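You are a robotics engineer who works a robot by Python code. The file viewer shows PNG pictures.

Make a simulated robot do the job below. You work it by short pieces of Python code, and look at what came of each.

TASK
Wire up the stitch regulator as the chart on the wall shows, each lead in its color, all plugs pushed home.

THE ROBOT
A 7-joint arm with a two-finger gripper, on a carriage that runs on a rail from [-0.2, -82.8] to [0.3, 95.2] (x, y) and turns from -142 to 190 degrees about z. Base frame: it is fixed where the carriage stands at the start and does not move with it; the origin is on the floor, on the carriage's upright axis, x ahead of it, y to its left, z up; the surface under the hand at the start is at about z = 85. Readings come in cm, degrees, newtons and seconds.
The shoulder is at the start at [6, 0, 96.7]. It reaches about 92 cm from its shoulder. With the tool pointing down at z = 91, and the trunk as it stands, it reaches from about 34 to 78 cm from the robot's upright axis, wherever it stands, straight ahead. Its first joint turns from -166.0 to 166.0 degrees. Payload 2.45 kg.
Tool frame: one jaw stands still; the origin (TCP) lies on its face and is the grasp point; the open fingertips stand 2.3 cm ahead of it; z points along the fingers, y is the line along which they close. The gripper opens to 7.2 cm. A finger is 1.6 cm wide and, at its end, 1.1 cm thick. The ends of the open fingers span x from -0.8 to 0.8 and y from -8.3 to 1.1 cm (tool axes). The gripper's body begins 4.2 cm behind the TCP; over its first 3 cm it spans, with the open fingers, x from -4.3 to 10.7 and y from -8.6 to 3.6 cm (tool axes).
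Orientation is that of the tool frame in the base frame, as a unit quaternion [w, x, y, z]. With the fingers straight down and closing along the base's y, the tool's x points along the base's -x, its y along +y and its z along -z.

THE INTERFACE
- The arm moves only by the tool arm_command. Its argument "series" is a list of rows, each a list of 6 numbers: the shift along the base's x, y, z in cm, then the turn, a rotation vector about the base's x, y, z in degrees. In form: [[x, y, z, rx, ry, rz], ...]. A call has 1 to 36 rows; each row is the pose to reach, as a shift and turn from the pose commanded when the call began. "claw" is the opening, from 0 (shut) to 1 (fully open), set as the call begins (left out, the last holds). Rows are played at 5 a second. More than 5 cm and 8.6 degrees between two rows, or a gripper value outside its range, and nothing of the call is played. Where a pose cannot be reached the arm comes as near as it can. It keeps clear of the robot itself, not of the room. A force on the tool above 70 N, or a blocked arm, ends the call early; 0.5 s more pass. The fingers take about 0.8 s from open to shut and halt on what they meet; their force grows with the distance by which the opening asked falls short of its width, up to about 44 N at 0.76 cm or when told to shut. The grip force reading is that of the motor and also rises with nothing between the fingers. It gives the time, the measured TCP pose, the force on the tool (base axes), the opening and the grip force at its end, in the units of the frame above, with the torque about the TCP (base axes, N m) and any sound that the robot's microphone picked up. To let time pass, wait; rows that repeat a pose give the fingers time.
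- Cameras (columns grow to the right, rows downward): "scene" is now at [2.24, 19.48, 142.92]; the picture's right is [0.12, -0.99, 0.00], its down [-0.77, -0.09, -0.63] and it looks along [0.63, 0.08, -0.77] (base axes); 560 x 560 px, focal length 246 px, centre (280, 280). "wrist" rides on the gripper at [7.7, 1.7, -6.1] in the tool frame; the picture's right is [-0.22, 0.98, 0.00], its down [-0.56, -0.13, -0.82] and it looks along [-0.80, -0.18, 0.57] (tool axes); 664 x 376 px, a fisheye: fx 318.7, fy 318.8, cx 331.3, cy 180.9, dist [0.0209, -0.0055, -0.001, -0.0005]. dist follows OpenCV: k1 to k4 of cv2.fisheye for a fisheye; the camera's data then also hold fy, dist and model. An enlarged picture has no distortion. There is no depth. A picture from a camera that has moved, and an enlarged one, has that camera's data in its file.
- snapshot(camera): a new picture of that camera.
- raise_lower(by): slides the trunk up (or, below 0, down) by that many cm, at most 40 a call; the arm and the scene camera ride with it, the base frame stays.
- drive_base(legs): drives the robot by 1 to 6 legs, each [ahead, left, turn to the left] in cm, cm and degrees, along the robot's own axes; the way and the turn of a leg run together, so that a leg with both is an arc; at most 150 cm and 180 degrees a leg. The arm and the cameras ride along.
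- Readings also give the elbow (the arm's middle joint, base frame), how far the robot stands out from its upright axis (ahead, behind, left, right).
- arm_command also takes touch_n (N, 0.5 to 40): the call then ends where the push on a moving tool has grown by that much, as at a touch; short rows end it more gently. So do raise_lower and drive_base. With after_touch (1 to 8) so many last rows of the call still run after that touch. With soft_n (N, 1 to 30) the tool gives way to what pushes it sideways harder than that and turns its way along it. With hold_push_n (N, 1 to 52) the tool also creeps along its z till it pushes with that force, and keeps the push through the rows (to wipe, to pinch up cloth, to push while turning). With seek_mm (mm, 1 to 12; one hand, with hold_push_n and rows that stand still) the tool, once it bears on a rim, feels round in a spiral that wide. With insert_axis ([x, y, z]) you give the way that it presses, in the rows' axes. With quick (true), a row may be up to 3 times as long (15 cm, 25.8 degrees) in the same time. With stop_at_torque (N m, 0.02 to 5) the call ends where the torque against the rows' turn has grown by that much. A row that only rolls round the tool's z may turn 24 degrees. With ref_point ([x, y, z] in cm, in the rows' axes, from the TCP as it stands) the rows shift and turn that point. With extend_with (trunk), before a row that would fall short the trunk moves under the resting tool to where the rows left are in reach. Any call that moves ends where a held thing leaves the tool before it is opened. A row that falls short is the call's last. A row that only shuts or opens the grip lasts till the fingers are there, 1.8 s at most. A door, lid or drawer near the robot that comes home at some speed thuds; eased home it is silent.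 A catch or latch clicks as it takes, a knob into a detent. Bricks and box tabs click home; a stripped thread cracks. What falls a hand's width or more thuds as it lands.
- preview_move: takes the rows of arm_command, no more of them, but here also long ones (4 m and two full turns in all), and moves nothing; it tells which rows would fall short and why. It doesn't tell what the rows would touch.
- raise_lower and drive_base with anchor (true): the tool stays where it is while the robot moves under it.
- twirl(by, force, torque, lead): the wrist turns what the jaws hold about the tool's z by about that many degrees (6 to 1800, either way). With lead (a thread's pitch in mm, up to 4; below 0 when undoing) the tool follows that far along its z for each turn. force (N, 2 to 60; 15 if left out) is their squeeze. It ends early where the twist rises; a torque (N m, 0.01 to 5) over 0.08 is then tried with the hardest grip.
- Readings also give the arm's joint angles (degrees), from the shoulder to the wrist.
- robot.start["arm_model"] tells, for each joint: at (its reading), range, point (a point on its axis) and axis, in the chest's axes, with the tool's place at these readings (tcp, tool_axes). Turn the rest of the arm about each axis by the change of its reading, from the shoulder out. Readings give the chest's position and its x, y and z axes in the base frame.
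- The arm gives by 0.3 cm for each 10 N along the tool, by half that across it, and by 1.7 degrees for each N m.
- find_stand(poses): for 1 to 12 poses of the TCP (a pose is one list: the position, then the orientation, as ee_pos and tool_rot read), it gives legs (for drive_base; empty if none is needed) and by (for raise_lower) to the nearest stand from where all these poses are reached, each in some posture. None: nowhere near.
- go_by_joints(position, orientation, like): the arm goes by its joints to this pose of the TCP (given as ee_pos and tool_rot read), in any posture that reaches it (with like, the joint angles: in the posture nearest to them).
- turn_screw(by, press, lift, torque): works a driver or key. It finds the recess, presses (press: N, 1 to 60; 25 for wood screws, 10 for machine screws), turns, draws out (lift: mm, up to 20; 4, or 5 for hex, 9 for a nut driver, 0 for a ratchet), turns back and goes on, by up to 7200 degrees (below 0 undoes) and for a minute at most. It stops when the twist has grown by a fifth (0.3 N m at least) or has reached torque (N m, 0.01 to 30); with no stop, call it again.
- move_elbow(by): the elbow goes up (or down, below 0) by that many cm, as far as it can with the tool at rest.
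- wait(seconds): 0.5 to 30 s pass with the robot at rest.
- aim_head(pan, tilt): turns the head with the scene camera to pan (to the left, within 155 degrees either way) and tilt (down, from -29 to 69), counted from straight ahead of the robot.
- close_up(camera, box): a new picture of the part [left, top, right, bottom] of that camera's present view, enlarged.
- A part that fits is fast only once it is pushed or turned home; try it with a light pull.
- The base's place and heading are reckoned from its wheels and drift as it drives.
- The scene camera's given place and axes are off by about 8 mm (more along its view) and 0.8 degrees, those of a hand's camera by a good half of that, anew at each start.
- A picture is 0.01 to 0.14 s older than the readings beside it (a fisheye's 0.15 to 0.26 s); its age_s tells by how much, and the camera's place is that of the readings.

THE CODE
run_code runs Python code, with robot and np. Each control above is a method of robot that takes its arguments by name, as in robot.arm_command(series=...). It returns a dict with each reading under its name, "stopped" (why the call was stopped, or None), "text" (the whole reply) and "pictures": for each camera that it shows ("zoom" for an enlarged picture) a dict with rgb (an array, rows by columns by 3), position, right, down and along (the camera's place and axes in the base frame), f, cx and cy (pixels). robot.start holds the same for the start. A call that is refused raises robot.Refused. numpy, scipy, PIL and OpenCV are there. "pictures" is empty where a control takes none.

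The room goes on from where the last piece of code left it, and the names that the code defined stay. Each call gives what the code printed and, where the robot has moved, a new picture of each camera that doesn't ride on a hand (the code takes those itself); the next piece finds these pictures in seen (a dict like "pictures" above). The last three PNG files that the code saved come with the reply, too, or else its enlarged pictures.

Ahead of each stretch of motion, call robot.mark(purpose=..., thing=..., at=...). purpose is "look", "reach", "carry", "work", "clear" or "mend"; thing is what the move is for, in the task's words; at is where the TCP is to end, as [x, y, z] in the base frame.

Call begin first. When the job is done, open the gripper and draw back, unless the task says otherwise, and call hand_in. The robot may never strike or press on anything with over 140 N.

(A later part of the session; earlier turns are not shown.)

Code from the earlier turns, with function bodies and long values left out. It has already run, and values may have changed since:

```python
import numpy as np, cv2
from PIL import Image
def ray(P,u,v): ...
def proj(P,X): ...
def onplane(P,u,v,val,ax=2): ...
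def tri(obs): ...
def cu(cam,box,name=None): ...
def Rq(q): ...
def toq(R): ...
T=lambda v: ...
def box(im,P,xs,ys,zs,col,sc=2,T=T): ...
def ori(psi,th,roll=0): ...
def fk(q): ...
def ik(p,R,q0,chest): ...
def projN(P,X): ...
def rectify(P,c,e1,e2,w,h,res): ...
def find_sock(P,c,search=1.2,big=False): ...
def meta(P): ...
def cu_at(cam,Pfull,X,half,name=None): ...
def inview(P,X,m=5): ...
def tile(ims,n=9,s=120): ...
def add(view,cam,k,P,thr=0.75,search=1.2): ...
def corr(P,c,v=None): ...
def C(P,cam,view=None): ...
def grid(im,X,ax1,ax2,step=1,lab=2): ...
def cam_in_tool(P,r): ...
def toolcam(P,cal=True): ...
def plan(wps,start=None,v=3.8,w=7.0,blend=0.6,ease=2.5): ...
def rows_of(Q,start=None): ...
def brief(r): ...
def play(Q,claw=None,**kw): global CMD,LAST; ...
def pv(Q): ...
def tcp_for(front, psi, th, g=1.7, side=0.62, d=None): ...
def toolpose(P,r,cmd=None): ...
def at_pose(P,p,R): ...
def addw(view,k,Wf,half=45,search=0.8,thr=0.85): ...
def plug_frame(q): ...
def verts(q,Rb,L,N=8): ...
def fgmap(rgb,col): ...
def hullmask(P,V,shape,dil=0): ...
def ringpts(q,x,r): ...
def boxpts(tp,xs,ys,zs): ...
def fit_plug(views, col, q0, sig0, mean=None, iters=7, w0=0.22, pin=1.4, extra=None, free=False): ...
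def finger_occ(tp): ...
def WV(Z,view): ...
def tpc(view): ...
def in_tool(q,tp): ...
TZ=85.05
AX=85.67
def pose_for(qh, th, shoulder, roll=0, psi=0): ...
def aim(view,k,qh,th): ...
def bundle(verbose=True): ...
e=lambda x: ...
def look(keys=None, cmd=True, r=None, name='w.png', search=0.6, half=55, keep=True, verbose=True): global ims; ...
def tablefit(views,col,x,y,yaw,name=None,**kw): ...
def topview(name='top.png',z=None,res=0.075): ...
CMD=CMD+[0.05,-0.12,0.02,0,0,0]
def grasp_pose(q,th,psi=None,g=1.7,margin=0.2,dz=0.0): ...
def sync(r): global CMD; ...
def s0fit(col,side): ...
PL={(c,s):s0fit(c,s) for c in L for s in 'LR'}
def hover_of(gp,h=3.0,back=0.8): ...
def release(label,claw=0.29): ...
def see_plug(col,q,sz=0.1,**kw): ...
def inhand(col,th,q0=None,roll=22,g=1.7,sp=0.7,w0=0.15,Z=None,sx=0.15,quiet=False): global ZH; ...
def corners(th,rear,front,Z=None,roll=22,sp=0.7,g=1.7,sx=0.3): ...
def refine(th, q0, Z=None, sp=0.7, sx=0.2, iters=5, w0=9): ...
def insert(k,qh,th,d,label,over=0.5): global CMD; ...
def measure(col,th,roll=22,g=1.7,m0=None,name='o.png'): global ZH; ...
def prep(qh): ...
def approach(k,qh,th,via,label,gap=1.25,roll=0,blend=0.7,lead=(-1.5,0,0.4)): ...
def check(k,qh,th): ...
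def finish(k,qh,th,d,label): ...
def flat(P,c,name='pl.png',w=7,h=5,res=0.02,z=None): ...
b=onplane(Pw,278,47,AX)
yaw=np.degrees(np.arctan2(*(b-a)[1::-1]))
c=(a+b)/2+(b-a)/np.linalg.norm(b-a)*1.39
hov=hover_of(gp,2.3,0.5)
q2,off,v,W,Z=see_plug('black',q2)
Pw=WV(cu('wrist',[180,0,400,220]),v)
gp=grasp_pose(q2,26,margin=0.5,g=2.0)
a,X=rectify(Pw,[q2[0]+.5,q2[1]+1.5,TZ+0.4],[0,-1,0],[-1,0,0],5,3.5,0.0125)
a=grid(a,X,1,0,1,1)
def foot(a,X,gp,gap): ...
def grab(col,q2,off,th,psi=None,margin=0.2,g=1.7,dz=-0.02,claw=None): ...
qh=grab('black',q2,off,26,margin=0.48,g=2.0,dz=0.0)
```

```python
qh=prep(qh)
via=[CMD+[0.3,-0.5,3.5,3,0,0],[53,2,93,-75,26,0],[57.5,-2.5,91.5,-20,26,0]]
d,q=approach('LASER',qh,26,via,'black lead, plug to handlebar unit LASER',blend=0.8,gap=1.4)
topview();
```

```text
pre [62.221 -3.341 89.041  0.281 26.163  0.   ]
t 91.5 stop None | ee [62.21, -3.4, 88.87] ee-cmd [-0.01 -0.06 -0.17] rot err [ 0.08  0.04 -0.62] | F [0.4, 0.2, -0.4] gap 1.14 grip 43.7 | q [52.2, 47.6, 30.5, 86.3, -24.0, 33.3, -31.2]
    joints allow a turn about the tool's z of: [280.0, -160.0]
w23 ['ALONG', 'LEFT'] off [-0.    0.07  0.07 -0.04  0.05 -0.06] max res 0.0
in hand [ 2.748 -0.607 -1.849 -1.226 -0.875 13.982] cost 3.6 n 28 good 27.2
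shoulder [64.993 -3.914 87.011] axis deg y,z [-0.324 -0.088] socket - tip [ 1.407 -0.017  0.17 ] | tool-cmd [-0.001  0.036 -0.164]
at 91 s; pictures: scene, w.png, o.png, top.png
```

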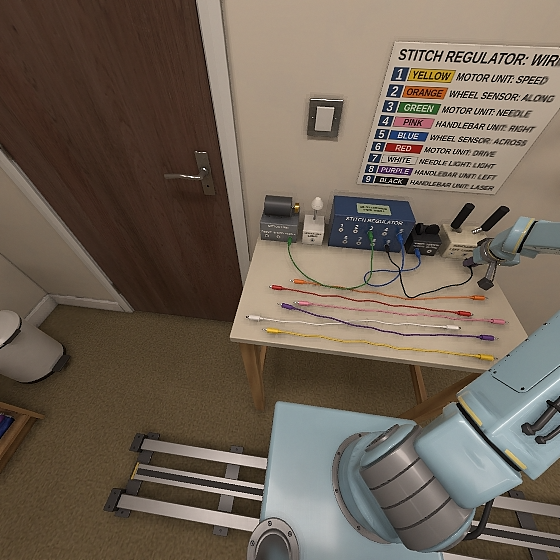

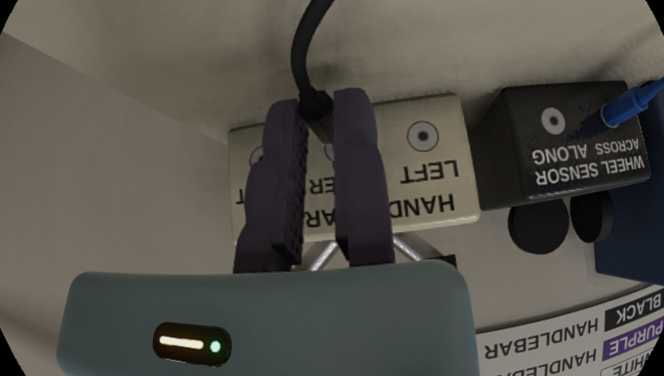

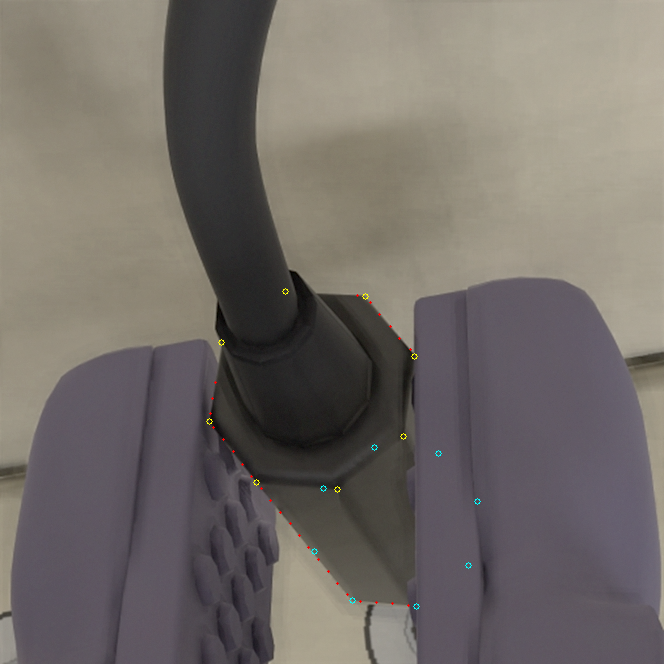

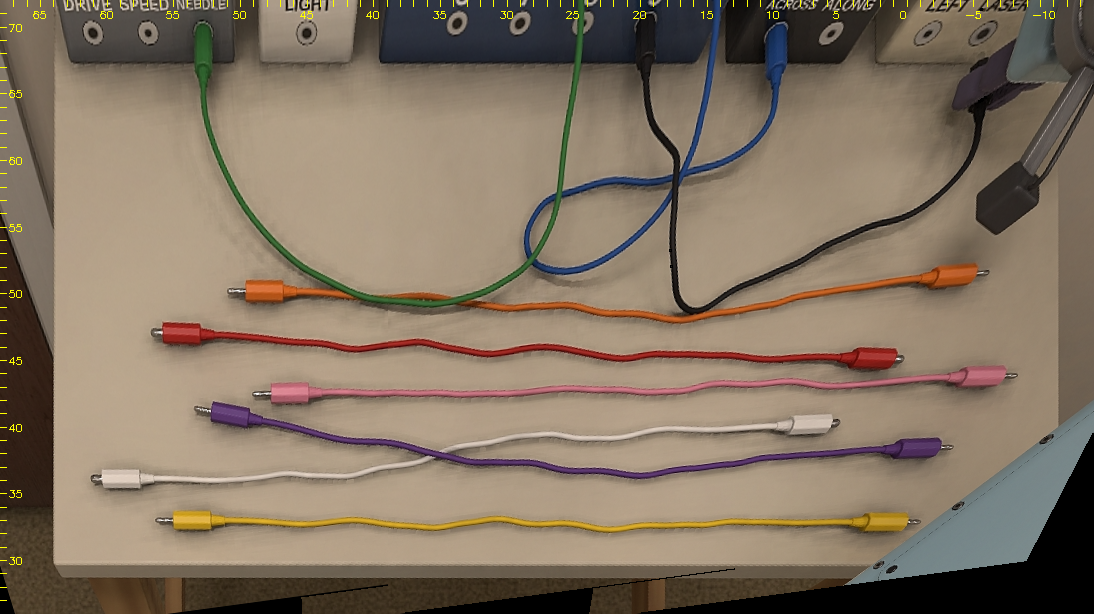

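```python
finish('LASER',qh,26,d,'black plug into handlebar unit LASER')
Sc=topview()
Zs=C(cu_at('scene',Sc,[51,-4,AX],46),'scene','s1')
qo,ov=tablefit([(Zs,[])],'orange',51.3,-4.8,-83,'o.png',w0=0.5)
```

```text
t 93.0 stop None | ee [63.8, -3.32, 89.18] ee-cmd [-0.33  0.04 -0.03] rot err [ 0.33  0.51 -0.2 ] | F [-6.5, 2.4, -2.8] gap 1.14 grip 44.0 | q [50.4, 49.3, 30.2, 82.0, -24.6, 36.7, -32.2]
    joints allow a turn about the tool's z of: [270.0, -160.0]
t 94.0 stop None | ee [64.33, -3.33, 89.1] ee-cmd [-0.75  0.03 -0.11] rot err [ 0.56  0.73 -0.15] | F [-20.9, 3.9, 0.0] gap 1.13 grip 43.6 | q [49.5, 50.0, 29.7, 80.2, -25.0, 38.2, -32.4]
    joints allow a turn about the tool's z of: [270.0, -160.0] / heard: snap
t 94.6 stop None | ee [64.31, -3.32, 89.07] ee-cmd [-0.02  0.04 -0.14] rot err [ 0.11  0.15 -0.25] | F [-0.4, 0.2, -2.6] gap 1.13 grip 44.5 | q [50.5, 50.0, 31.1, 81.1, -26.4, 37.0, -31.1]
    joints allow a turn about the tool's z of: [270.0, -160.0]
home: True
w24 ['ALONG', 'LEFT', 'RIGHT'] off [ 0.07  0.02  0.01  0.08  0.   -0.06] max res 0.3
shoulder [67.252 -3.942 87.209] axis deg y,z [-0.247 -0.241] socket - tip [-0.852  0.01  -0.025] | tool-cmd [ 0.159  0.017 -0.128]
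orange on table [ 51.23  -4.44  85.67 -83.85   0.02  10.24] [83] 0.25 [0.02 0.02 0.02 0.45 0.29 3.64]
at 95 s; pictures: scene, w.png, top.png, o.png
```

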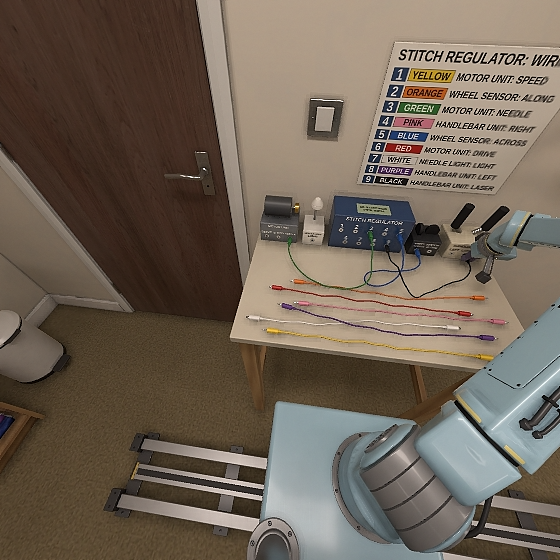

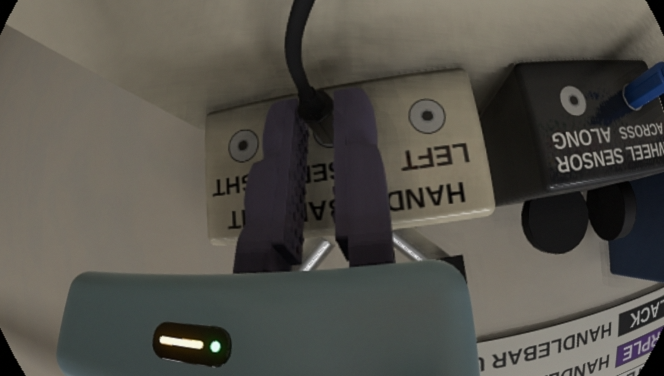

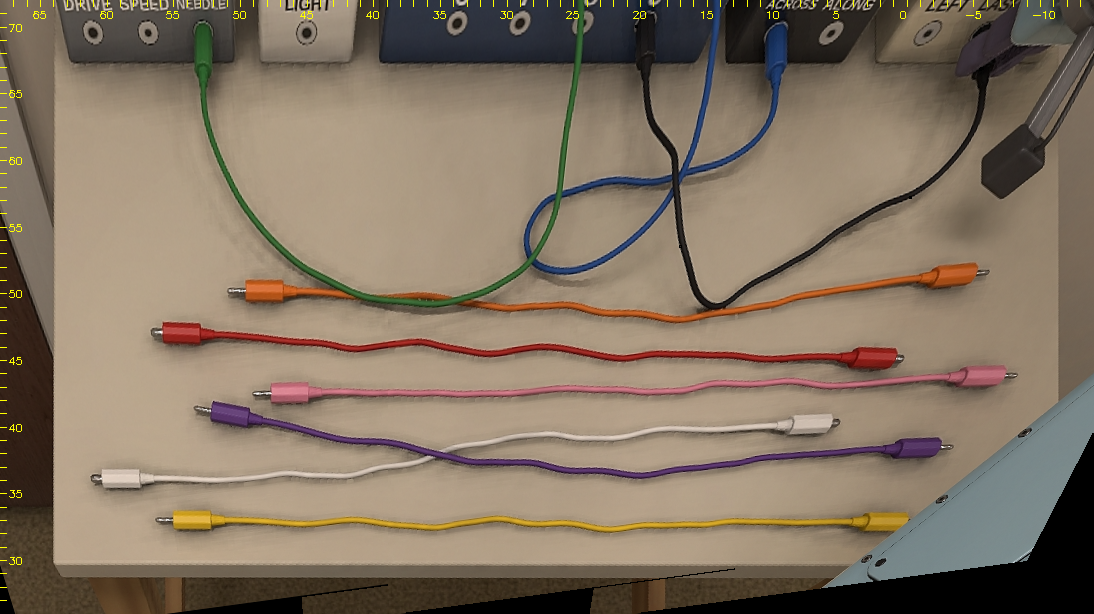

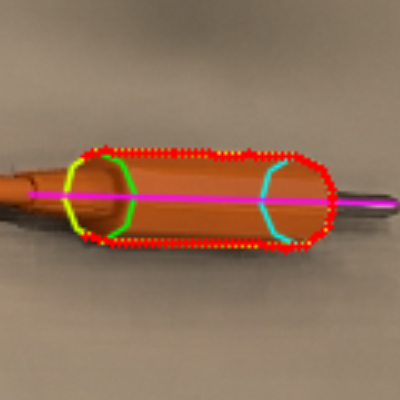

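```python
gp=grasp_pose(qo,22);hov=hover_of(gp)
release('black plug in LASER',claw=0.29)
robot.mark(purpose='reach', thing='orange lead, right plug', at=[float(t) for t in gp[:3]])
Q=plan([CMD+[-2.2,0.05,4.0,0,0,0],[55.5,-2,94,-50,23],hov+[0.3,0,1,5,0,0],hov],blend=0.7)
r=play(Q)
q2,off,v,W,Z=see_plug('orange',qo)
```

```text
t 95.4 stop None | ee [64.14, -3.32, 89.21] ee-cmd [-0.19 -0.08 -0.  ] rot err [ 0.11  0.15 -0.25] | F [0.1, 0.0, 0.2] gap 2.06 grip 0.0 | q [50.6, 49.7, 31.1, 81.4, -26.3, 36.9, -31.0]
    joints allow a turn about the tool's z of: [270.0, -160.0]
t 99.0 stop None | ee [51.62, -1.02, 90.56] ee-cmd [-0.09  0.07 -0.04] rot err [ 0.05 -0.3  -0.47] | F [-0.3, 0.3, 0.4] gap 2.06 grip 0.1 | q [13.6, 35.1, -19.6, 103.1, -22.4, 36.0, 56.8]
    joints allow a turn about the tool's z of: [240.0, -260.0]
w25 ['RIGHT'] off [-0.04 -0.13  0.25  0.14  0.08  0.07] max res 0.1
orange on table [ 51.27  -4.27  85.68 -85.74  -0.11  22.62] [66] 0.44 [0.01 0.07 0.04 0.17 0.3  1.17]
tool-cmd [0.208 0.107 0.055]
at 99 s; pictures: scene, w.png, o.png
```

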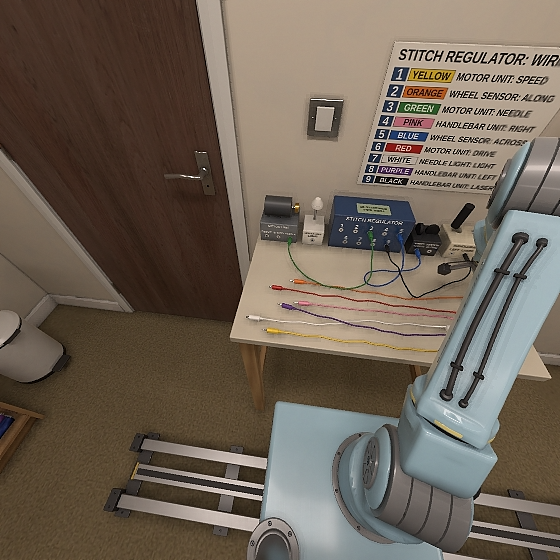

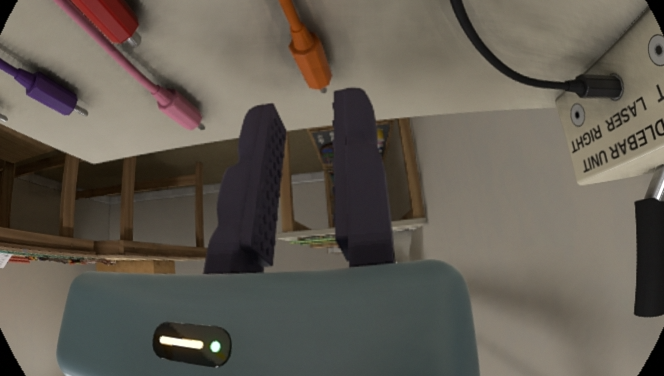

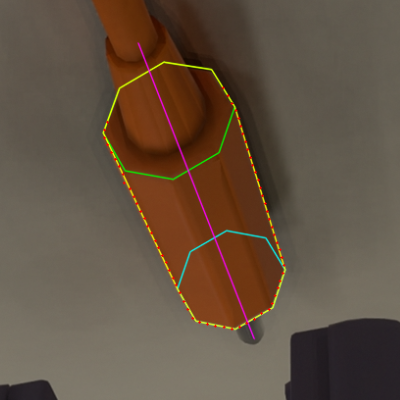

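```python
qh=grab('orange',q2,off,22,g=1.75)
if qh is not None and abs(qh[0]-2.5)<0.6 and abs(qh[2]+1.83)<0.25:
    qh=prep(qh)
    via=[CMD+[0.3,0.3,3.2,3,0,0],[56,3.5,92,-35,22,0]]
    d,q=approach('ALONG',qh,22,via,'orange lead, plug to wheel sensor ALONG',blend=0.8,lead=(-1.6,-0.2,1.0))
    topview();
```

```text
t 100.8 stop None | ee [51.58, -1.76, 87.53] ee-cmd [-0.12  0.03 -0.02] rot err [-0.1  -0.34 -0.48] | F [0.0, -0.3, 0.7] gap 2.06 grip 0.2 | q [13.9, 38.5, -20.2, 103.3, -20.8, 32.6, 59.5]
    joints allow a turn about the tool's z of: [240.0, -260.0]
t 101.5 stop None | ee [51.56, -1.77, 87.54] ee-cmd [-0.14  0.02 -0.01] rot err [-0.1  -0.34 -0.48] | F [-0.2, 0.1, 0.8] gap 1.1 grip 44.3 | q [13.9, 38.5, -20.2, 103.3, -20.8, 32.6, 59.5]
    mean force: [-0.18, -0.33, 0.38] / joints allow a turn about the tool's z of: [240.0, -260.0]
in hand [ 2.529 -0.576 -1.857 -0.362 -0.632 23.098] cost 2.1 n 31 good 29.9
pre [62.169  7.644 89.066  0.108 22.316  0.   ]
t 105.0 stop None | ee [62.2, 7.75, 88.92] ee-cmd [ 0.03  0.11 -0.15] rot err [ 0.16 -0.17 -0.31] | F [-0.4, -0.6, 0.4] gap 1.08 grip 43.8 | q [41.9, 41.3, 27.7, 97.1, -28.9, 29.1, -13.3]
    joints allow a turn about the tool's z of: [270.0, -180.0]
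w26 ['8', 'LEFT', 'RIGHT'] off [-0.07  0.07  0.02  0.02  0.03 -0.08] max res 0.1
in hand [ 2.547 -0.569 -1.87  -0.529 -0.568 23.228] cost 2.7 n 30 good 28.7
shoulder [64.77   7.131 87.051] axis deg y,z [-0.211  0.123] socket - tip [ 1.19  -0.052  0.119] | tool-cmd [ 0.058  0.067 -0.127]
at 105 s; pictures: scene, w.png, o.png, top.png
```

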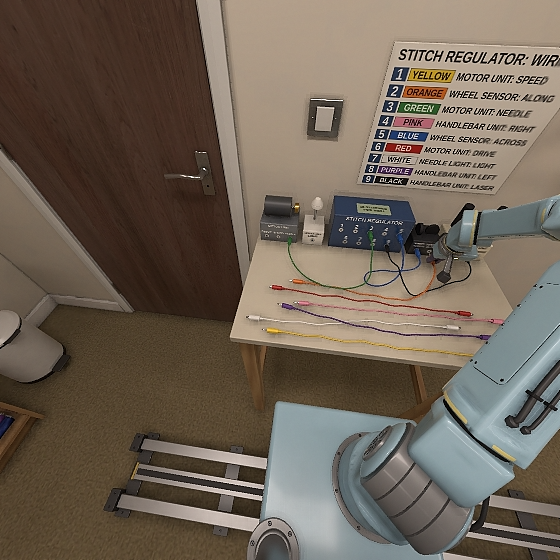

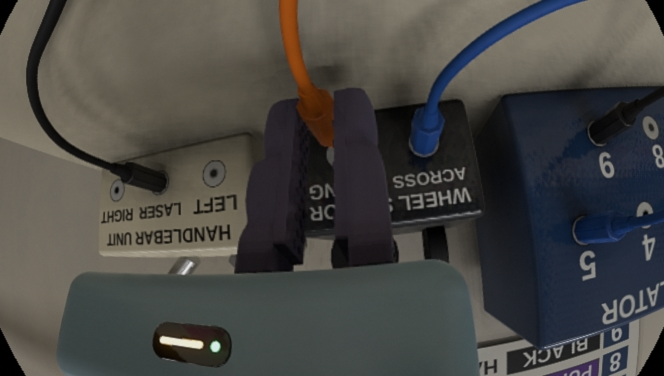

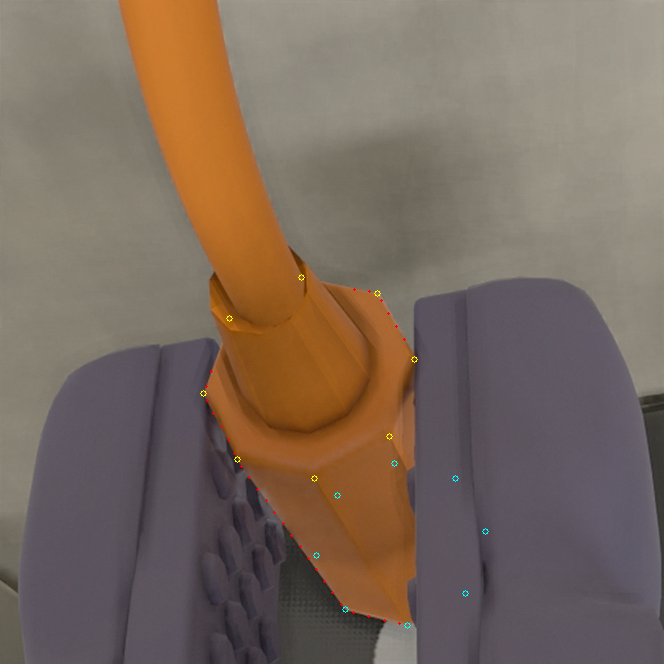

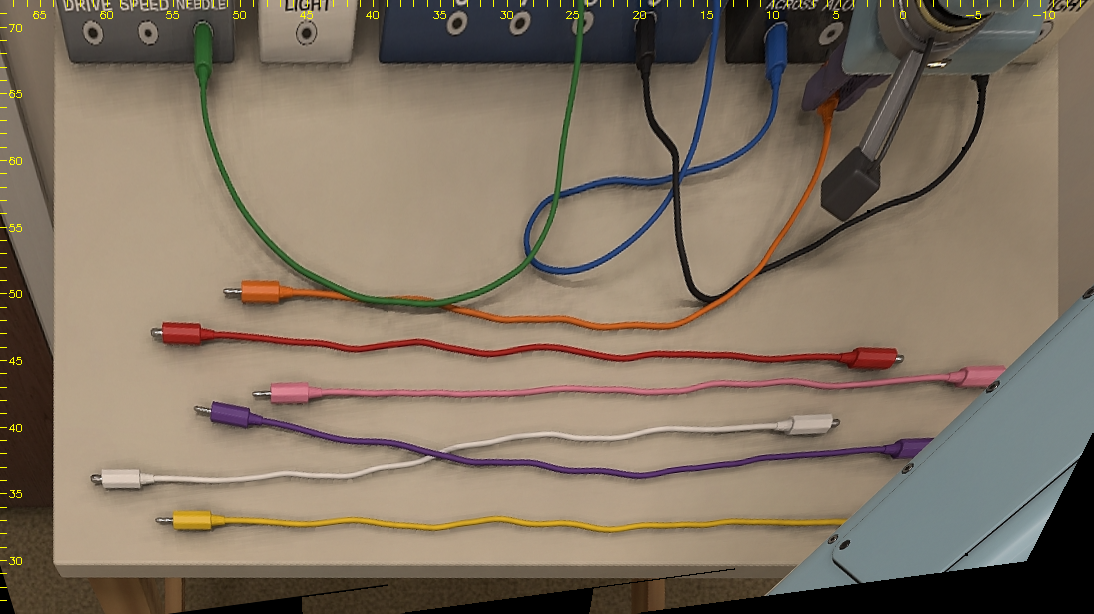

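```python
finish('ALONG',qh,22,d,'orange plug into wheel sensor ALONG')
Sc=topview()
Zs=C(cu_at('scene',Sc,[50,48.5,AX],46),'scene','s1')
qo,ov=tablefit([(Zs,[])],'orange',50.0,49.9,91,'o.png',w0=0.5)
```

```text
t 106.5 stop None | ee [63.96, 7.6, 89.08] ee-cmd [-0.14  0.01 -0.1 ] rot err [ 0.18 -0.06 -0.42] | F [-3.5, 0.4, -1.9] gap 1.08 grip 43.5 | q [40.4, 43.1, 27.4, 92.8, -29.3, 32.2, -14.2]
    joints allow a turn about the tool's z of: [270.0, -180.0]
t 107.6 stop None | ee [64.6, 7.63, 89.14] ee-cmd [-0.66  0.04 -0.04] rot err [ 0.29  0.42 -0.4 ] | F [-18.8, 2.6, 1.2] gap 1.08 grip 43.1 | q [39.6, 44.0, 27.1, 90.8, -29.5, 33.9, -14.6]
    joints allow a turn about the tool's z of: [270.0, -180.0] / heard: snap
t 108.3 stop None | ee [64.58, 7.63, 89.1] ee-cmd [ 0.02  0.04 -0.08] rot err [ 0.04 -0.28 -0.33] | F [1.9, -0.1, 0.0] gap 1.08 grip 43.0 | q [39.9, 43.7, 27.2, 91.6, -29.3, 32.6, -14.4]
    joints allow a turn about the tool's z of: [270.0, -180.0]
home: True
w27 ['LEFT', 'RIGHT'] off [ 0.05 -0.05  0.07  0.07 -0.03  0.03] max res 0.1
shoulder [67.199  7.097 87.223] axis deg y,z [-0.241  0.278] socket - tip [-1.239 -0.018 -0.056] | tool-cmd [ 0.092  0.084 -0.08 ]
orange on table [49.92 49.33 85.67 87.62 -0.   27.62] [72] 0.36 [ 0.02  0.01  0.02  0.6   0.3  28.35]
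at 108 s; pictures: scene, w.png, top.png, o.png
```

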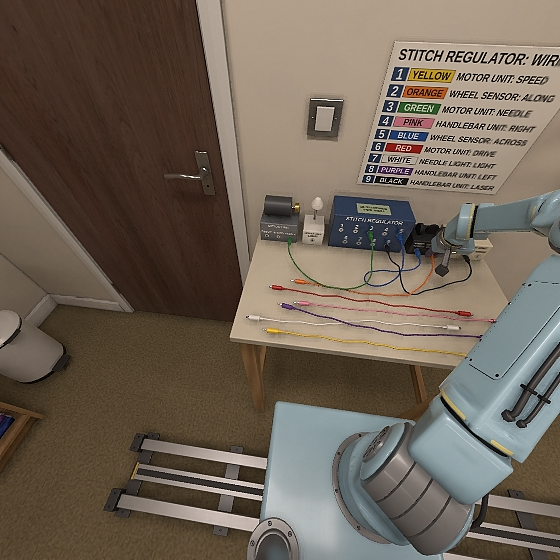

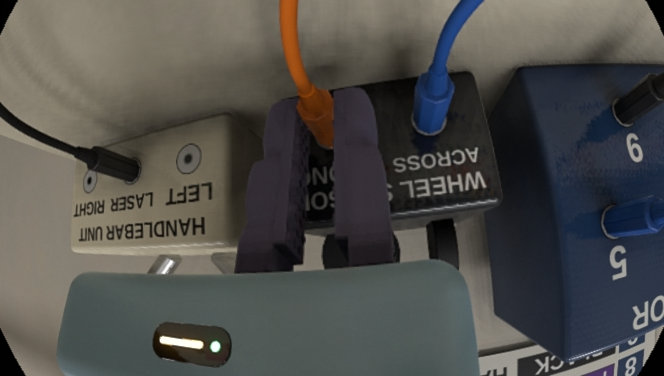

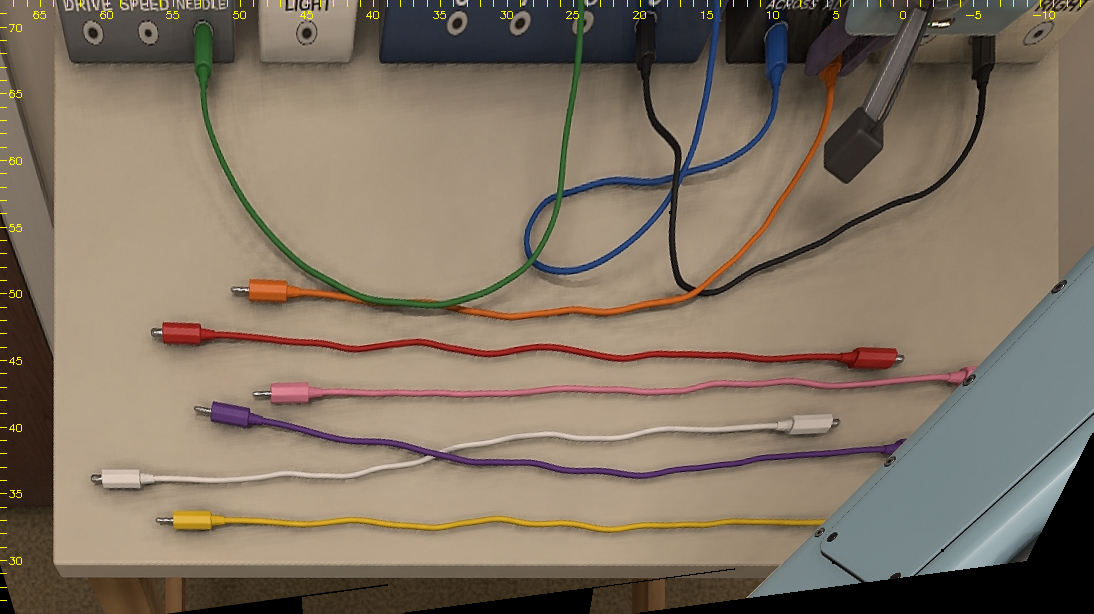

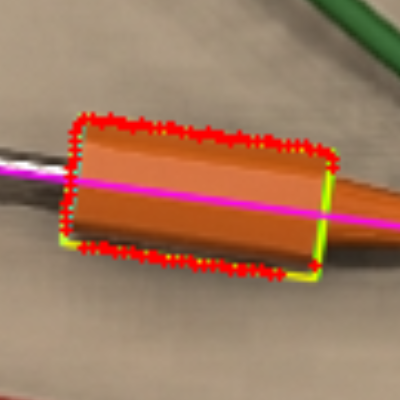

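```python
WP={}
_look=look
def look(*a,**k):
    v,W=_look(*a,**k);WP[v]=W;return v,W
gp=grasp_pose(qo,22);hov=hover_of(gp)
release('orange plug in ALONG',claw=0.28)
robot.mark(purpose='reach', thing='orange lead, left plug', at=[float(t) for t in gp[:3]])
Q=plan([CMD+[-2.4,0.05,4.5,0,0,0],[55,17,99,20,22],[51,38,97,68,22],hov+[0,-0.8,1.5,-2,0,0],hov],blend=0.8)
r=play(Q)
q2,off,v,W,Z=see_plug('orange',qo)
def footprint(v,q2,gp,gap):
    Pw=WV(cu('wrist',[190,0,410,220]),v);a_=np.radians(q2[3])
    a,X=rectify(Pw,[q2[0]-1.2*np.cos(a_),q2[1]-1.2*np.sin(a_),TZ+0.3],[0,-1,0],[-1,0,0],5,4,0.016);a=grid(a,X,1,0,1,1)
    Image.fromarray(foot(a,X,gp,gap)).save('pl.png')
footprint(v,q2,grasp_pose(q2,22,g=1.75),2.0)
```

```text
t 109.1 stop None | ee [64.63, 7.58, 89.06] ee-cmd [ 0.07 -0.13 -0.12] rot err [ 0.04 -0.28 -0.33] | F [0.5, 1.1, 1.0] gap 2.0 grip 0.1 | q [39.9, 43.7, 27.3, 91.8, -29.3, 32.5, -14.4]
    joints allow a turn about the tool's z of: [270.0, -180.0]
t 113.0 stop None | ee [49.02, 46.01, 90.57] ee-cmd [ 0.07 -0.08 -0.03] rot err [-0.22  0.13 -0.4 ] | F [-0.7, -0.1, 0.2] gap 2.0 grip 0.1 | q [29.2, 40.6, 59.5, 117.3, -36.4, 37.8, -55.3]
    joints allow a turn about the tool's z of: [360.0, -140.0]
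w28 ['SPEED', 'LIGHT'] off [-0.05  0.02 -0.01 -0.   -0.02 -0.01] max res 0.0
orange on table [49.99 49.24 85.66 87.6  -0.09 20.55] [69] 0.61 [0.02 0.06 0.04 0.18 0.29 1.16]
tool-cmd [ 0.051 -0.091 -0.003]
at 113 s; pictures: scene, w.png, o.png, pl.png
```

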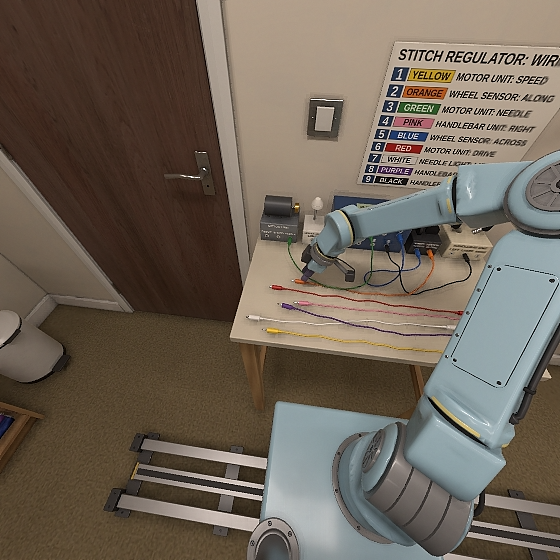

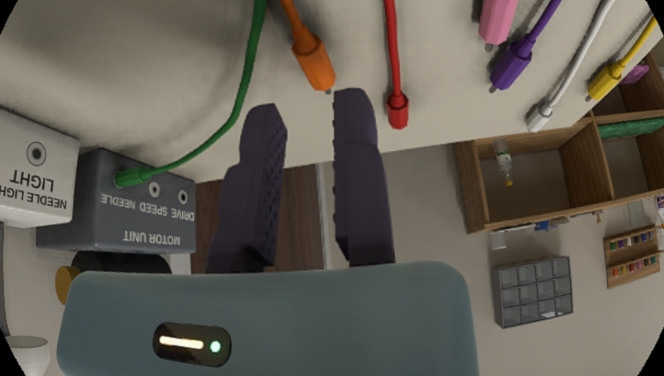

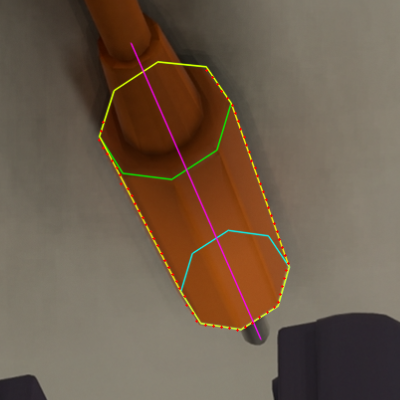

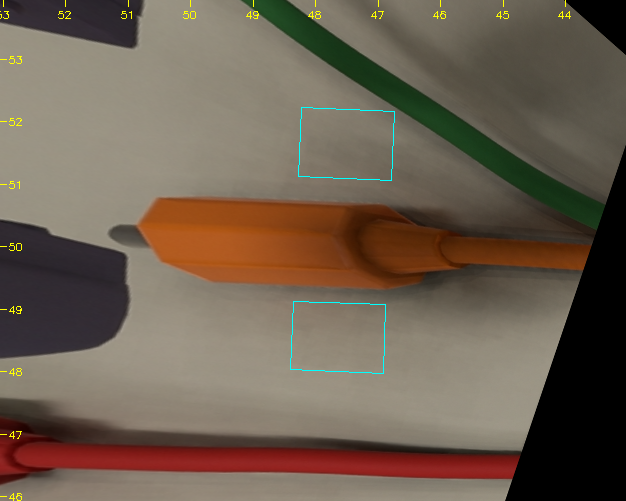

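```python
qh=grab('orange',q2,off,22,g=1.75,margin=0.33)
if qh is not None and abs(qh[0]-2.5)<0.6 and abs(qh[2]+1.83)<0.25:
    qh=prep(qh)
    via=[CMD+[-0.8,-0.3,3.2,0,0,0],[44.5,44,95,65,22,0],[47,36,97,20,22,0]]
    d,q=approach('2',qh,22,via,'orange lead, plug to socket 2',blend=0.8,lead=(-3,0.2,1.0))
    topview();
```

```text
t 114.9 stop None | ee [48.79, 46.85, 87.62] ee-cmd [-0.08  0.    0.04] rot err [-0.22  0.13 -0.39] | F [-0.2, -0.1, 0.3] gap 2.0 grip 0.1 | q [25.1, 42.8, 55.0, 118.4, -37.9, 32.6, -51.6]
    joints allow a turn about the tool's z of: [360.0, -140.0]
t 115.7 stop None | ee [48.79, 46.85, 87.62] ee-cmd [-0.08  0.    0.04] rot err [-0.22  0.13 -0.39] | F [-0.3, -1.3, 0.1] gap 1.19 grip 43.6 | q [25.1, 42.8, 54.9, 118.4, -37.9, 32.6, -51.6]
    mean force: [-0.21, -0.18, -0.1] / joints allow a turn about the tool's z of: [360.0, -140.0]
in hand [ 2.254 -0.583 -1.817 -0.075 -0.381 13.872] cost 1.4 n 33 good 31.9
pre [62.465 32.693 94.344  0.023 22.19   0.   ]
t 119.6 stop None | ee [62.4, 32.94, 94.42] ee-cmd [-0.07  0.25  0.08] rot err [-0.2   0.04 -0.18] | F [-1.0, -0.3, 0.3] gap 1.19 grip 44.1 | q [8.2, 30.3, 17.3, 103.1, -31.7, 31.7, 16.1]
    joints allow a turn about the tool's z of: [250.0, -210.0]
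w29 ['1', '4', '6', '8', 'LIGHT'] off [-0.17  0.02 -0.04  0.08  0.14 -0.05] max res 0.3
in hand [ 2.225 -0.564 -1.812 -0.042 -0.469 13.75 ] cost 1.4 n 33 good 32.4
shoulder [64.806 32.344 92.468] axis deg y,z [-0.151 -0.067] socket - tip [ 1.17  -0.229  0.018] | tool-cmd [ 0.084  0.247 -0.016]
at 120 s; pictures: scene, w.png, o.png, top.png
```

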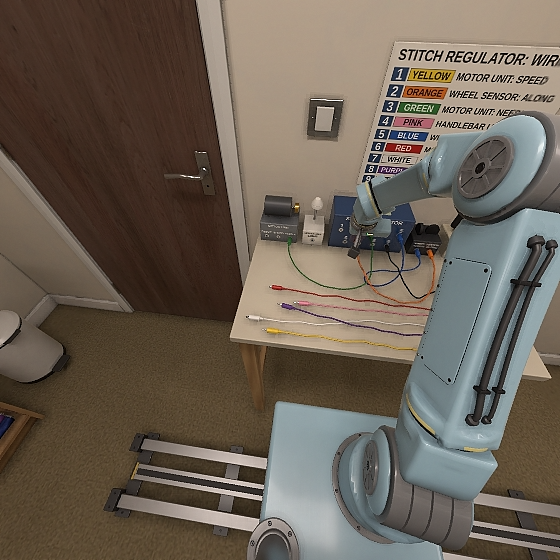

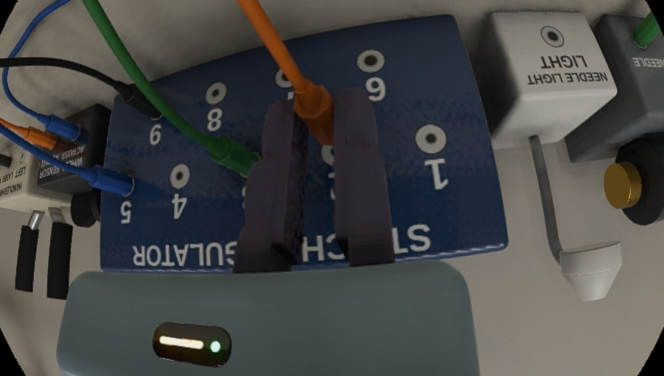

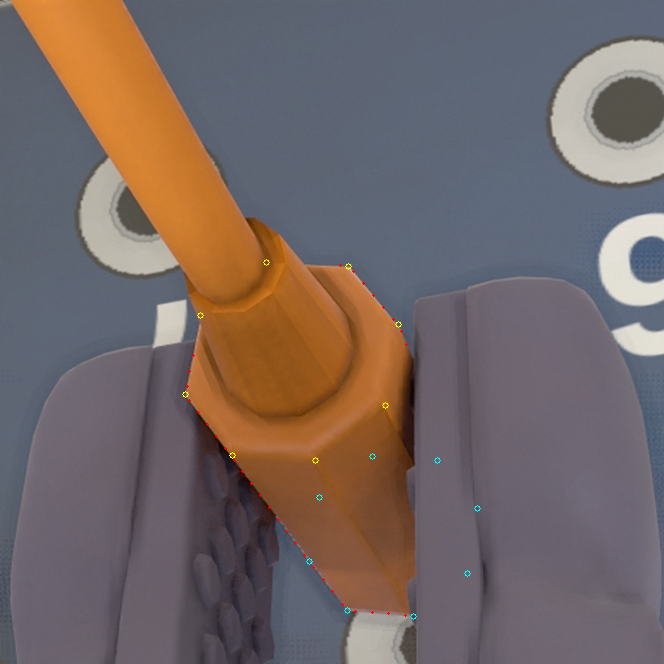

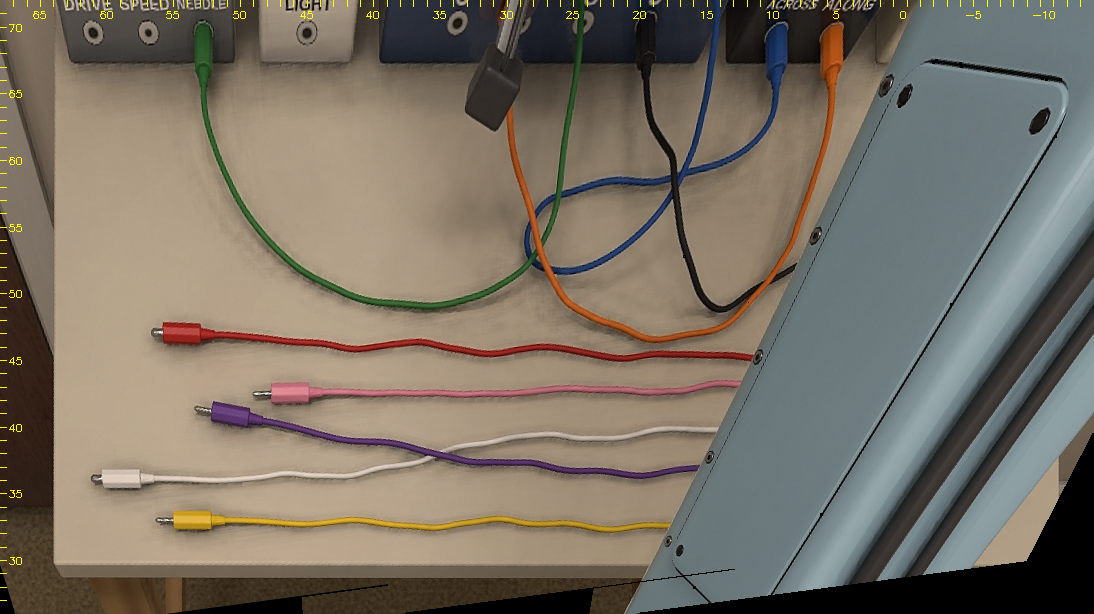

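```python
finish('2',qh,22,d+[0,-0.01,0],'orange plug into socket 2')
```

```text
t 121.3 stop None | ee [64.23, 32.61, 94.32] ee-cmd [-0.15  0.16 -0.04] rot err [-0.11  0.04 -0.04] | F [-3.0, 2.0, 1.3] gap 1.19 grip 44.0 | q [9.8, 32.7, 19.4, 99.3, -33.8, 34.1, 15.6]
    joints allow a turn about the tool's z of: [250.0, -210.0]
t 122.3 stop None | ee [64.95, 32.62, 94.54] ee-cmd [-0.58  0.17  0.18] rot err [ 0.11  0.51 -0.  ] | F [-16.3, 3.2, 2.5] gap 1.19 grip 44.4 | q [9.7, 33.8, 19.6, 97.1, -33.8, 36.1, 14.4]
    joints allow a turn about the tool's z of: [250.0, -210.0] / heard: snap
t 122.9 stop None | ee [64.93, 32.61, 94.51] ee-cmd [0.03 0.16 0.15] rot err [-0.    0.04 -0.02] | F [2.7, 2.0, 1.0] gap 1.19 grip 44.0 | q [9.7, 33.4, 19.4, 97.9, -33.8, 34.8, 15.0]
    joints allow a turn about the tool's z of: [250.0, -210.0]
home: True
w30 ['1', '4', '6', '8'] off [ 0.03  0.28  0.02 -0.02  0.07 -0.02] max res 0.5
shoulder [67.249 32.104 92.506] axis deg y,z [ 0.008 -0.266] socket - tip [-1.273  0.007 -0.015] | tool-cmd [0.098 0.229 0.015]
at 123 s; pictures: scene, w.png
```

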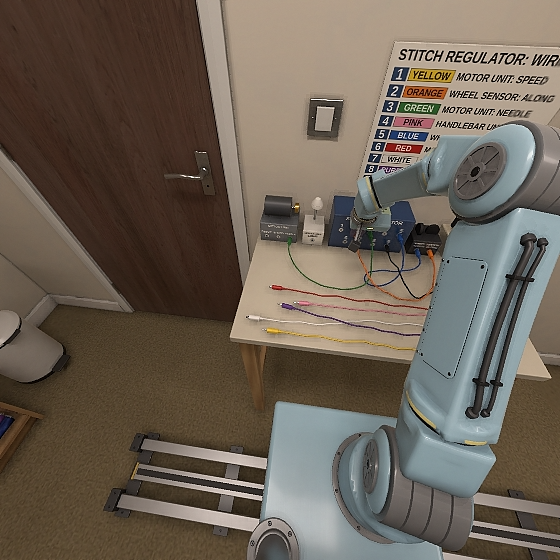

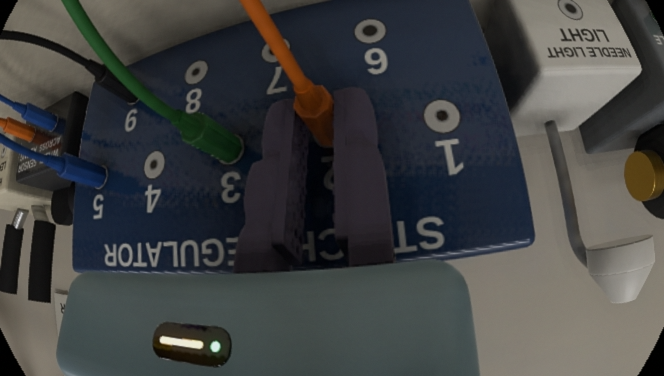

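```python
q=PL['red','R']+[-0.1,-0.1,0,0,0,0];gp=grasp_pose(q,28,margin=0.5);hov=hover_of(gp)
release('orange plug in socket 2',claw=0.28)
robot.mark(purpose='reach', thing='red lead, right plug', at=[float(t) for t in gp[:3]])
Q=plan([CMD+[-2.2,0.05,4.2,0,0,0],[53,21,100,-35,25],[47.5,8,95,-82,28],hov],blend=0.8);pv(Q)
r=play(Q)
q2,off,v,W,Z=see_plug('red',q)
footprint(v,q2,grasp_pose(q2,28,g=1.75,margin=0.6),2.0)
```

```text
t 123.8 stop None | ee [64.78, 32.69, 94.37] ee-cmd [-0.12  0.12  0.01] rot err [ 0.18 -0.18 -0.34] | F [0.8, 1.9, 0.4] gap 2.04 grip 0.0 | q [9.4, 33.2, 19.1, 98.2, -33.8, 34.5, 15.6]
    joints allow a turn about the tool's z of: [250.0, -210.0]
17 rows; every row is in reach
t 127.7 stop None | ee [45.9, 4.81, 90.54] ee-cmd [-0.1  -0.02 -0.04] rot err [ 0.01 -0.27 -0.23] | F [-0.6, -0.2, -0.1] gap 2.04 grip 0.1 | q [6.0, 28.0, -20.0, 119.2, -45.2, 32.0, 91.2]
    joints allow a turn about the tool's z of: [240.0, -280.0]
w31 ['RIGHT'] off [ 0.05  0.    0.19  0.06  0.06 -0.02] max res 0.1
red on table [ 44.84   1.51  85.72 -92.1   -0.57  22.72] [66] 0.46 [0.02 0.1  0.06 0.21 0.41 1.03]
tool-cmd [ 0.095  0.019 -0.058]
at 128 s; pictures: scene, w.png, o.png, pl.png
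```

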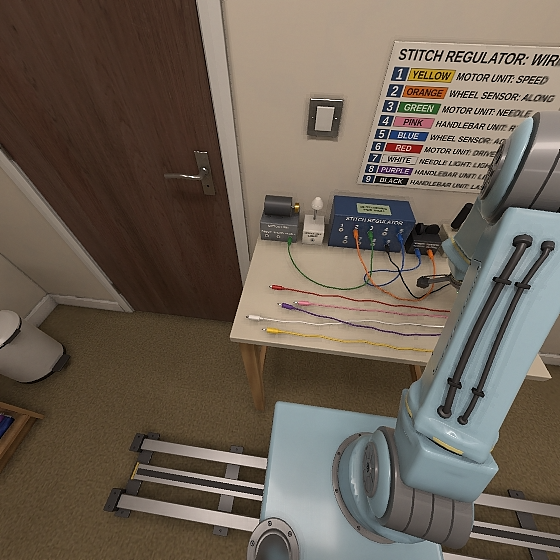

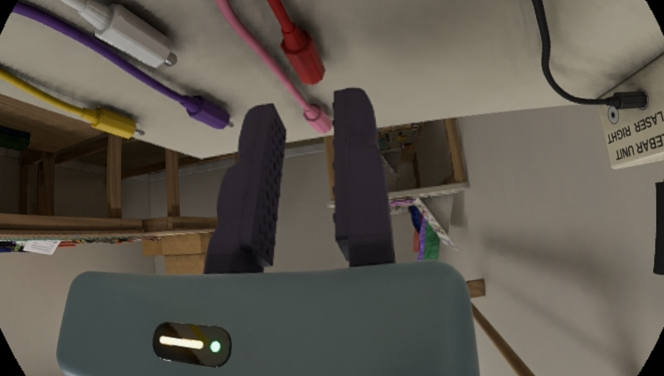

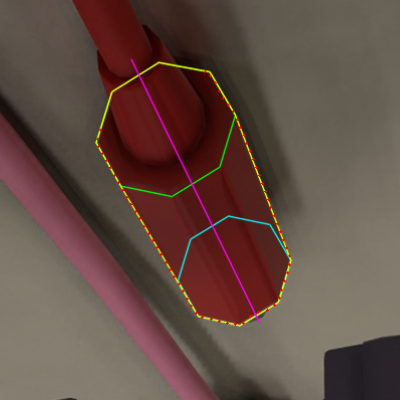

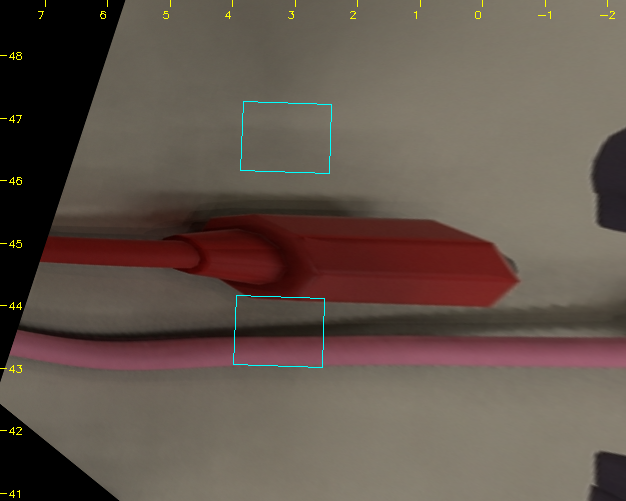

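```python
def gpose(q2,off,th,**k):
    gp=grasp_pose(q2,th,**k);gp[:3]-=off*[1,1,0.5];return gp
a=gpose(q2,off,28,g=1.75,margin=0.58,dz=0.45);b=gpose(q2,off,28,g=1.75,margin=1.0,dz=0.3);c=gpose(q2,off,28,g=1.75,margin=1.1,dz=-0.05)
Q=np.vstack([plan([hover_of(a,1.2,0.1),a],v=1.5,blend=0.3),b,c])
r=play(Q,touch_n=4)
if not r['stopped']:
    r=play(np.array([CMD]),claw=0)
    qh=measure('red',28,g=1.75)
W=robot.snapshot(camera='wrist')['pictures']['wrist'];Image.fromarray(W['rgb']).save('w.png')
```

```text
t 130.1 stop stopped in row 7: the force on the tool changed by as much as was asked; the commanded pose now lies on the row's line, as far along as the tool got | ee [46.38, 4.17, 87.74] ee-cmd [-0.2  -0.02  0.18] rot err [ 0.   -0.23 -0.18] | F [-0.1, -1.4, 1.5] gap 2.04 grip 0.7 | q [5.7, 32.3, -21.1, 118.4, -44.4, 29.2, 94.8]
    joints allow a turn about the tool's z of: [220.0, -280.0] / stopped in row 7: the force on the tool changed by as much as was asked; the commanded pose now lies on the row's line, as far along as the tool got
at 130 s; pictures: scene, w.png
```

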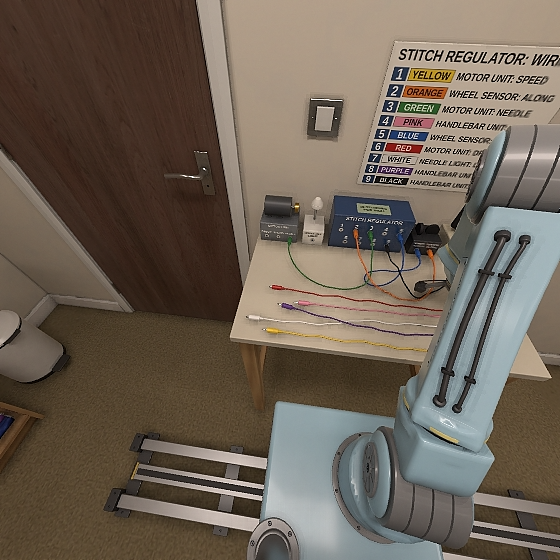

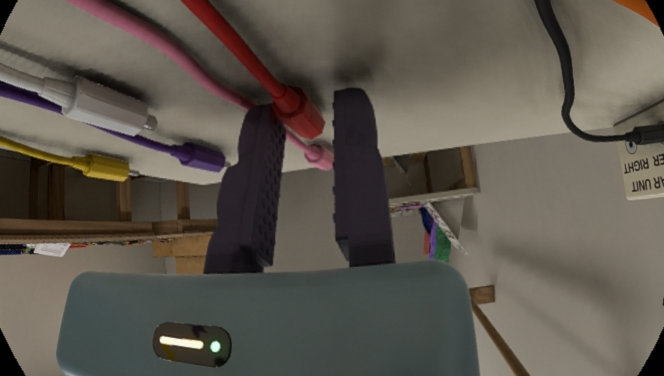

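```python
Z=cu('wrist',[225,60,335,170]);Image.fromarray(np.clip((Z['rgb']/255.)**0.7*300,0,255).astype(np.uint8)).save('a.png')
print(a,b,c,r['wrist_torque'])
```

```text
[ 46.059   4.212  88.055 -92.095  28.      0.   ] [ 46.479   4.197  87.905 -92.095  28.      0.   ] [ 46.579   4.193  87.555 -92.095  28.      0.   ] [0.01, 0.08, 0.03]
at 130 s; pictures: a.png
```

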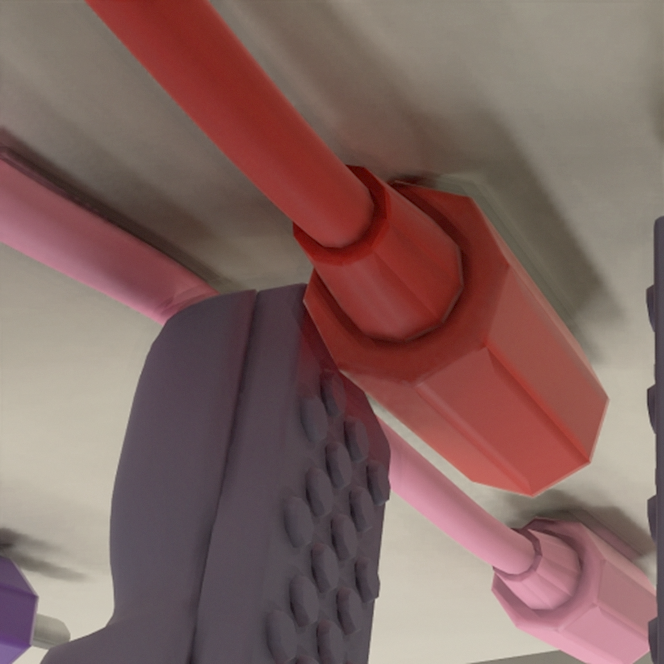

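```python
CMD=b+(c-b)*0.5
robot.mark(purpose='reach', thing='red lead, right plug', at=[float(t) for t in c[:3]])
r=play(np.array([CMD+[0,0,0.06,0,0,0],CMD+[0,0,0.06,0,0,0],CMD+[0,0,0,0,0,0],np.r_[CMD[:2],c[2:]]]),claw=0.205,touch_n=4)
Z=cu('wrist',[245,50,355,160]);Image.fromarray(np.clip((Z['rgb']/255.)**0.7*300,0,255).astype(np.uint8)).save('a.png')
if not r['stopped']:
    r=play(np.array([CMD]),claw=0)
    qh=measure('red',28,g=1.75)
```

```text
t 131.4 stop None | ee [46.53, 4.19, 87.63] ee-cmd [ 0.   -0.01  0.07] rot err [-0.08 -0.31 -0.16] | F [-1.2, 0.3, -0.1] gap 1.44 grip 0.0 | q [5.7, 32.5, -21.2, 118.3, -44.4, 29.1, 94.9]
    joints allow a turn about the tool's z of: [220.0, -280.0]
t 132.3 stop None | ee [46.53, 4.19, 87.61] ee-cmd [ 0.   -0.01  0.05] rot err [ 0.   -0.23 -0.18] | F [-1.3, -0.2, -0.7] gap 1.16 grip 44.3 | q [5.7, 32.5, -21.2, 118.3, -44.4, 29.1, 94.9]
    mean force: [-0.18, 0.18, -0.38] / joints allow a turn about the tool's z of: [220.0, -280.0]
in hand [ 2.622 -0.598 -1.934 -0.747 -0.434 14.018] cost 2.0 n 29 good 28.3
at 132 s; pictures: scene, a.png, o.png
```

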